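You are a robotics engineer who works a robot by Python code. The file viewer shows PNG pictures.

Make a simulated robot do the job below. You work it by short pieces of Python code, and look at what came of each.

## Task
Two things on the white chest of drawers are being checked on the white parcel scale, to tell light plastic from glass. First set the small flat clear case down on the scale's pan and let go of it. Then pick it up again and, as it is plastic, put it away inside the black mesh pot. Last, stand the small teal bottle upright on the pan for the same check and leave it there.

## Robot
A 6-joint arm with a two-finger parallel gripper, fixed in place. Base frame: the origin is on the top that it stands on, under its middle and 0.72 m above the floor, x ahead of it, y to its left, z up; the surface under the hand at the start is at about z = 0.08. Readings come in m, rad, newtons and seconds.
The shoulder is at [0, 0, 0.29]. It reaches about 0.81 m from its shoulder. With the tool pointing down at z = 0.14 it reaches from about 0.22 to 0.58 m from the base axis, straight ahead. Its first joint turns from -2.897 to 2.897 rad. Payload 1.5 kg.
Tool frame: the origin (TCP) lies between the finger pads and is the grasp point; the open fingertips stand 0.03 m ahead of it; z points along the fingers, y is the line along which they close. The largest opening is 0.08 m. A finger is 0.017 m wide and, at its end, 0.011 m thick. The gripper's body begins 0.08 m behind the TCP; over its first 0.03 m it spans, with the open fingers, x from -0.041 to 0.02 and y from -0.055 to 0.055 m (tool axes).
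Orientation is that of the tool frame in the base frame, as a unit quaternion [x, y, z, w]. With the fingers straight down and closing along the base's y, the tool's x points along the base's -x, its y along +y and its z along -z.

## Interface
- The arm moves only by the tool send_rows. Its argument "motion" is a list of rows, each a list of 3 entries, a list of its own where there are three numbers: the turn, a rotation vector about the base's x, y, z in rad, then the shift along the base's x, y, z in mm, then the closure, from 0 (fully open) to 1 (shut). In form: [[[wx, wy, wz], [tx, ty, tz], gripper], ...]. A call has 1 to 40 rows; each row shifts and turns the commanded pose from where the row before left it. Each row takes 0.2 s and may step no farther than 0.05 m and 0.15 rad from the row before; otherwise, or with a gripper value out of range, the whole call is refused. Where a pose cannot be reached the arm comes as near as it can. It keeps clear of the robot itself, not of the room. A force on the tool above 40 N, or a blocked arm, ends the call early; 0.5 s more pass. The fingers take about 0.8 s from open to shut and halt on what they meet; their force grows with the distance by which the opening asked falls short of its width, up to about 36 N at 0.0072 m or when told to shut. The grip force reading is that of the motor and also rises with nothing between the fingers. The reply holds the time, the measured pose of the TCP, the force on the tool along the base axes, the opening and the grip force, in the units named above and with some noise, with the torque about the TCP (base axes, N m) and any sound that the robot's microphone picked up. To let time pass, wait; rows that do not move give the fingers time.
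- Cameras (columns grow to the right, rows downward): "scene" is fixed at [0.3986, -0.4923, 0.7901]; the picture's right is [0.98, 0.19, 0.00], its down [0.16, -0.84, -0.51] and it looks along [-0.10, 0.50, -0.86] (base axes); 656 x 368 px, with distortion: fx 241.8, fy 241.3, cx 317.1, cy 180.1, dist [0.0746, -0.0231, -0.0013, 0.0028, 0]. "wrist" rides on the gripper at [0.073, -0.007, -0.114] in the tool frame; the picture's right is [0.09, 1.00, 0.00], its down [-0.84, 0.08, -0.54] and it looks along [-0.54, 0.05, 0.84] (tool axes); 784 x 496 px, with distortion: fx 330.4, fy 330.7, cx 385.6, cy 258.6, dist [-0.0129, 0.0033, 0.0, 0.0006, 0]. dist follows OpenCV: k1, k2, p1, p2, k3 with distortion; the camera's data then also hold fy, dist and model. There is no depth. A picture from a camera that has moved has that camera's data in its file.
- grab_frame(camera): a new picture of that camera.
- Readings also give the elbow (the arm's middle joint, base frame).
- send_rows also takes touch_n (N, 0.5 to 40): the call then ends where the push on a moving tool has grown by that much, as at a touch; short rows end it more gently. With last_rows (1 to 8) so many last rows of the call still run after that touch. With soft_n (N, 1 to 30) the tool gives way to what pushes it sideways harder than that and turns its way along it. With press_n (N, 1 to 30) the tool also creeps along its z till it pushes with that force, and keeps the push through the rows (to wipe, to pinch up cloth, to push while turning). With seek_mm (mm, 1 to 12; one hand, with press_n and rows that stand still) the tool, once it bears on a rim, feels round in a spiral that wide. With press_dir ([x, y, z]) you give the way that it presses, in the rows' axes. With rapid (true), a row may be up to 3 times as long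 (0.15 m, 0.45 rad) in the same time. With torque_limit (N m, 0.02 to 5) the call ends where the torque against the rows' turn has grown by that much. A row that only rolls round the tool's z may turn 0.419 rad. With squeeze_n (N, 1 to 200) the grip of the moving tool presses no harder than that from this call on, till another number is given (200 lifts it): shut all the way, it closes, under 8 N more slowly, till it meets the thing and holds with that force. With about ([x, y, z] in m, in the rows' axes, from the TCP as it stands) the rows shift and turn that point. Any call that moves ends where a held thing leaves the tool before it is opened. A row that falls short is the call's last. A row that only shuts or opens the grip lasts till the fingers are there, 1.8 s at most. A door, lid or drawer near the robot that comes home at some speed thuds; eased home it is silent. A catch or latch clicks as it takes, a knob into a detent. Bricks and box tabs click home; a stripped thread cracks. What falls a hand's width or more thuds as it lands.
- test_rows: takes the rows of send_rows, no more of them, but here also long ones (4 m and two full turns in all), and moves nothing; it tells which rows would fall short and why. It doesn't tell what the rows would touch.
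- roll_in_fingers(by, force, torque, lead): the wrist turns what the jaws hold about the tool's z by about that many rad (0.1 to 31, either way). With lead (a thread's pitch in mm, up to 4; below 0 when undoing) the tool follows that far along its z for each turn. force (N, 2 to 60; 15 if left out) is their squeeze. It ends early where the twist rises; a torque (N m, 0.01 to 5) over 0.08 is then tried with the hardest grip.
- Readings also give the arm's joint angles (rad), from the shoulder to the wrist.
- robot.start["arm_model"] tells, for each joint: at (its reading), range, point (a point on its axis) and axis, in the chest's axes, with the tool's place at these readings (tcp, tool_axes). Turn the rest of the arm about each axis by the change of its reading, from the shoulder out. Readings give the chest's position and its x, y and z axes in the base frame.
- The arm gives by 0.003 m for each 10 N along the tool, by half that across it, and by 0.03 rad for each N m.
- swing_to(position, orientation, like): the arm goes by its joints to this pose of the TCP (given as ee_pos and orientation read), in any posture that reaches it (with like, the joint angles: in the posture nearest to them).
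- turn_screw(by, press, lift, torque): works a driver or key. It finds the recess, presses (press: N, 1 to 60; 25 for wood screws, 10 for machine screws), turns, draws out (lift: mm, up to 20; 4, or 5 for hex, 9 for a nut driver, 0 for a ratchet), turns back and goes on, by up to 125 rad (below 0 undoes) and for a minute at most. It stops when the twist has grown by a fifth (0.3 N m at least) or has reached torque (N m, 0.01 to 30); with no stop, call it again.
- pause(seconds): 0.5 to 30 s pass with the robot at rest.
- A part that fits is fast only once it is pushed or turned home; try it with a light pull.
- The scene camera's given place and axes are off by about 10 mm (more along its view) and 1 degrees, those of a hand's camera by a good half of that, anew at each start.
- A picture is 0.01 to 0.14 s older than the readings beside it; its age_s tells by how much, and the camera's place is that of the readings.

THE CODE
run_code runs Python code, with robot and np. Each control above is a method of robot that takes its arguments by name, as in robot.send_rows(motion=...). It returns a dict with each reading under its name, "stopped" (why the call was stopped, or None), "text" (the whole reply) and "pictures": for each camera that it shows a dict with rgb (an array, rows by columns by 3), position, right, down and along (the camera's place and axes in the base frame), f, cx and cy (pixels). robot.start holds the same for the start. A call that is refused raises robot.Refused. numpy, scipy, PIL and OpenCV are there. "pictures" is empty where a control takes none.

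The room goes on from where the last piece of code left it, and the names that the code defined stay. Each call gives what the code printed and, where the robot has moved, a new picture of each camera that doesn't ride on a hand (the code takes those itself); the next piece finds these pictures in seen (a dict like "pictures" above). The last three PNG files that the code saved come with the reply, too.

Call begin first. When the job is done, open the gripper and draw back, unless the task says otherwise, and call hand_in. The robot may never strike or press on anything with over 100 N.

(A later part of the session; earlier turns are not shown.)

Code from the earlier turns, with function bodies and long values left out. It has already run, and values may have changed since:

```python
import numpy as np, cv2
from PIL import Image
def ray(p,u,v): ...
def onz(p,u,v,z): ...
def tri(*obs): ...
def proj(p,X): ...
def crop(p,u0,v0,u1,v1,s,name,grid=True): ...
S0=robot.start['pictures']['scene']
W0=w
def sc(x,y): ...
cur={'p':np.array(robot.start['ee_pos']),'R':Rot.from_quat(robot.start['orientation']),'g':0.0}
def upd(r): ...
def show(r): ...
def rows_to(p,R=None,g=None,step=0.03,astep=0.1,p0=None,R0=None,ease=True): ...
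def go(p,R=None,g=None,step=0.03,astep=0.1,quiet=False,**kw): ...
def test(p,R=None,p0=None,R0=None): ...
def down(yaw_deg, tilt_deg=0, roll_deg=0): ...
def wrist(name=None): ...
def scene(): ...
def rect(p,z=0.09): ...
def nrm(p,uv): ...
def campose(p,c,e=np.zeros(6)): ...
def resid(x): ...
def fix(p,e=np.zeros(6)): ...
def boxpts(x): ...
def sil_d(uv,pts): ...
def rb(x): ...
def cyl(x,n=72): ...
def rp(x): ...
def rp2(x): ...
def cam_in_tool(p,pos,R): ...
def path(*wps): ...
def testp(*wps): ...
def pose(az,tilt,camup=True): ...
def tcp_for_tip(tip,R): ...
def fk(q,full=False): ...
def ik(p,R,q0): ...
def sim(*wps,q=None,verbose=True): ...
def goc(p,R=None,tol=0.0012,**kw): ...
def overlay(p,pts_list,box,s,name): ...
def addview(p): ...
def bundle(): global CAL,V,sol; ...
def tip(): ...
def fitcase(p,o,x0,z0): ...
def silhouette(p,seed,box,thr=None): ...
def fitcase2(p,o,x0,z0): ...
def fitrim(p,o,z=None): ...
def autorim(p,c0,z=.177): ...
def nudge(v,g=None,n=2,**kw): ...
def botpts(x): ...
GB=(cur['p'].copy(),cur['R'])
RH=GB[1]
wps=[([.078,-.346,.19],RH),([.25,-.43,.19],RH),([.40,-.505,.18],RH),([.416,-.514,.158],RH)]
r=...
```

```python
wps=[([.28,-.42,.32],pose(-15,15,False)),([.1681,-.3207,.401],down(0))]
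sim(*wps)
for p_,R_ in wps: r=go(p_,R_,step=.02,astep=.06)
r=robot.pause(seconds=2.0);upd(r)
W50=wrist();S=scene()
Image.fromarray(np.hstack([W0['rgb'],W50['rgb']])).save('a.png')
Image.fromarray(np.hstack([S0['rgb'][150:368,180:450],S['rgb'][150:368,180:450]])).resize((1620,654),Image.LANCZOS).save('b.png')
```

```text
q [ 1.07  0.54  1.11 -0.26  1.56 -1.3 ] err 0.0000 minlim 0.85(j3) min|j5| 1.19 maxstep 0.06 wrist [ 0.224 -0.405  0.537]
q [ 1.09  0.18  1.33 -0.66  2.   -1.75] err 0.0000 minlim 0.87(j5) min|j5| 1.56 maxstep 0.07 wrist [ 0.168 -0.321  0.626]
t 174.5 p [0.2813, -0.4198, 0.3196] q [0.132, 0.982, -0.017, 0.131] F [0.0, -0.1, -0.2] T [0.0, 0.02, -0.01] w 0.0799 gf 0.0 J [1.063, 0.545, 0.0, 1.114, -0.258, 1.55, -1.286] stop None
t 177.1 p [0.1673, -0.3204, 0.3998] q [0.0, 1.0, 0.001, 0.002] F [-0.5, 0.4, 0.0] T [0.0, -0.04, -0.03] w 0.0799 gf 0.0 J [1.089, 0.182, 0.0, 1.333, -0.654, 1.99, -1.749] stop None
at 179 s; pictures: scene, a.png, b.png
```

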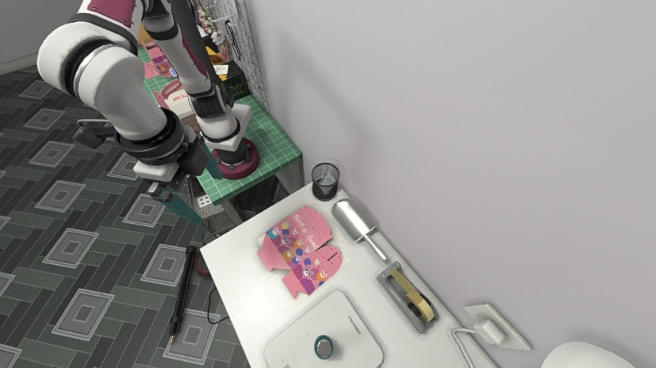

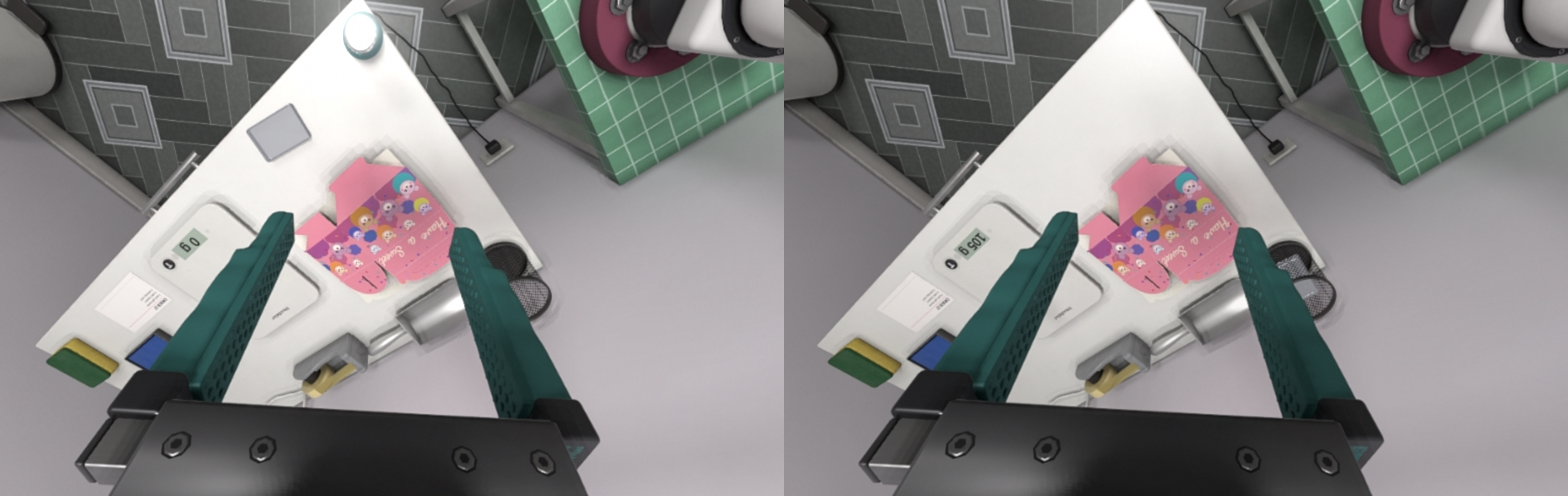

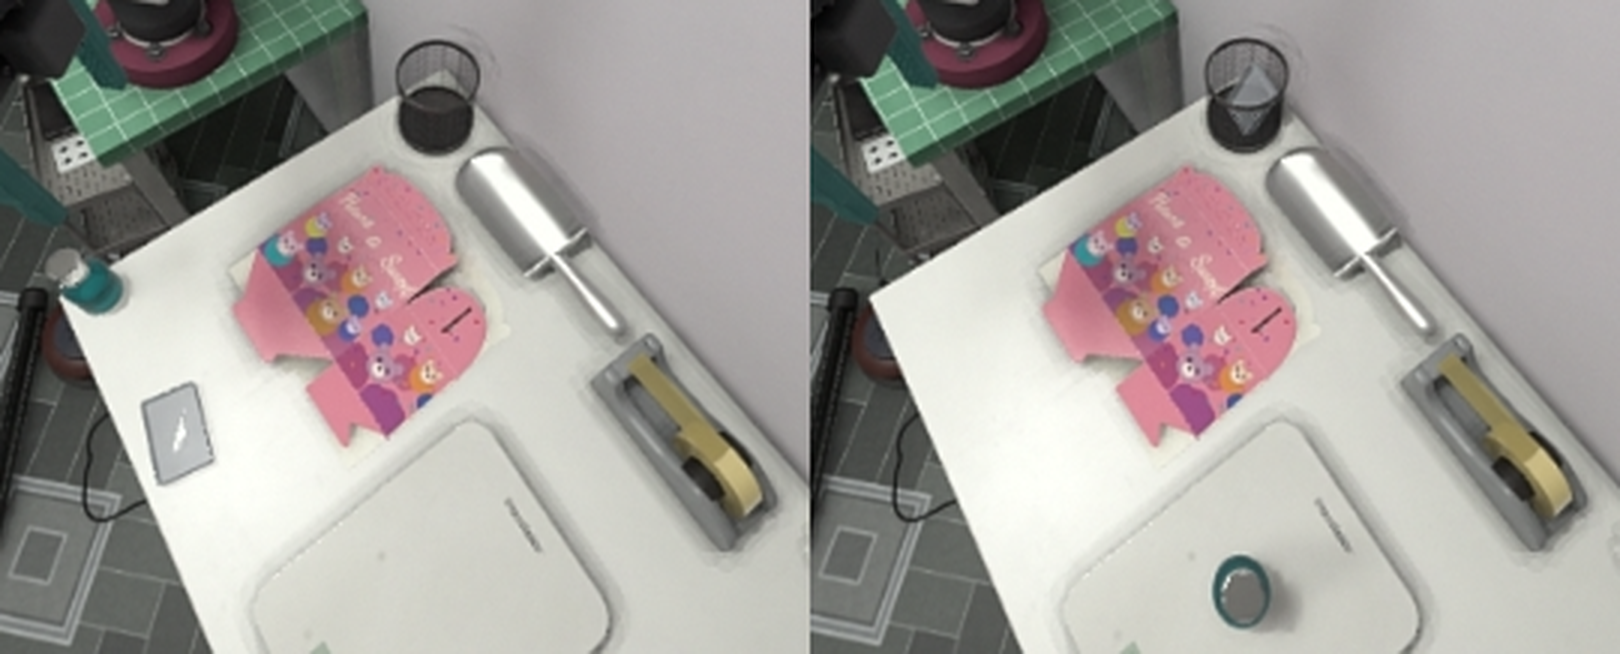

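Request:
hand_in()

```text
Handed in.
```

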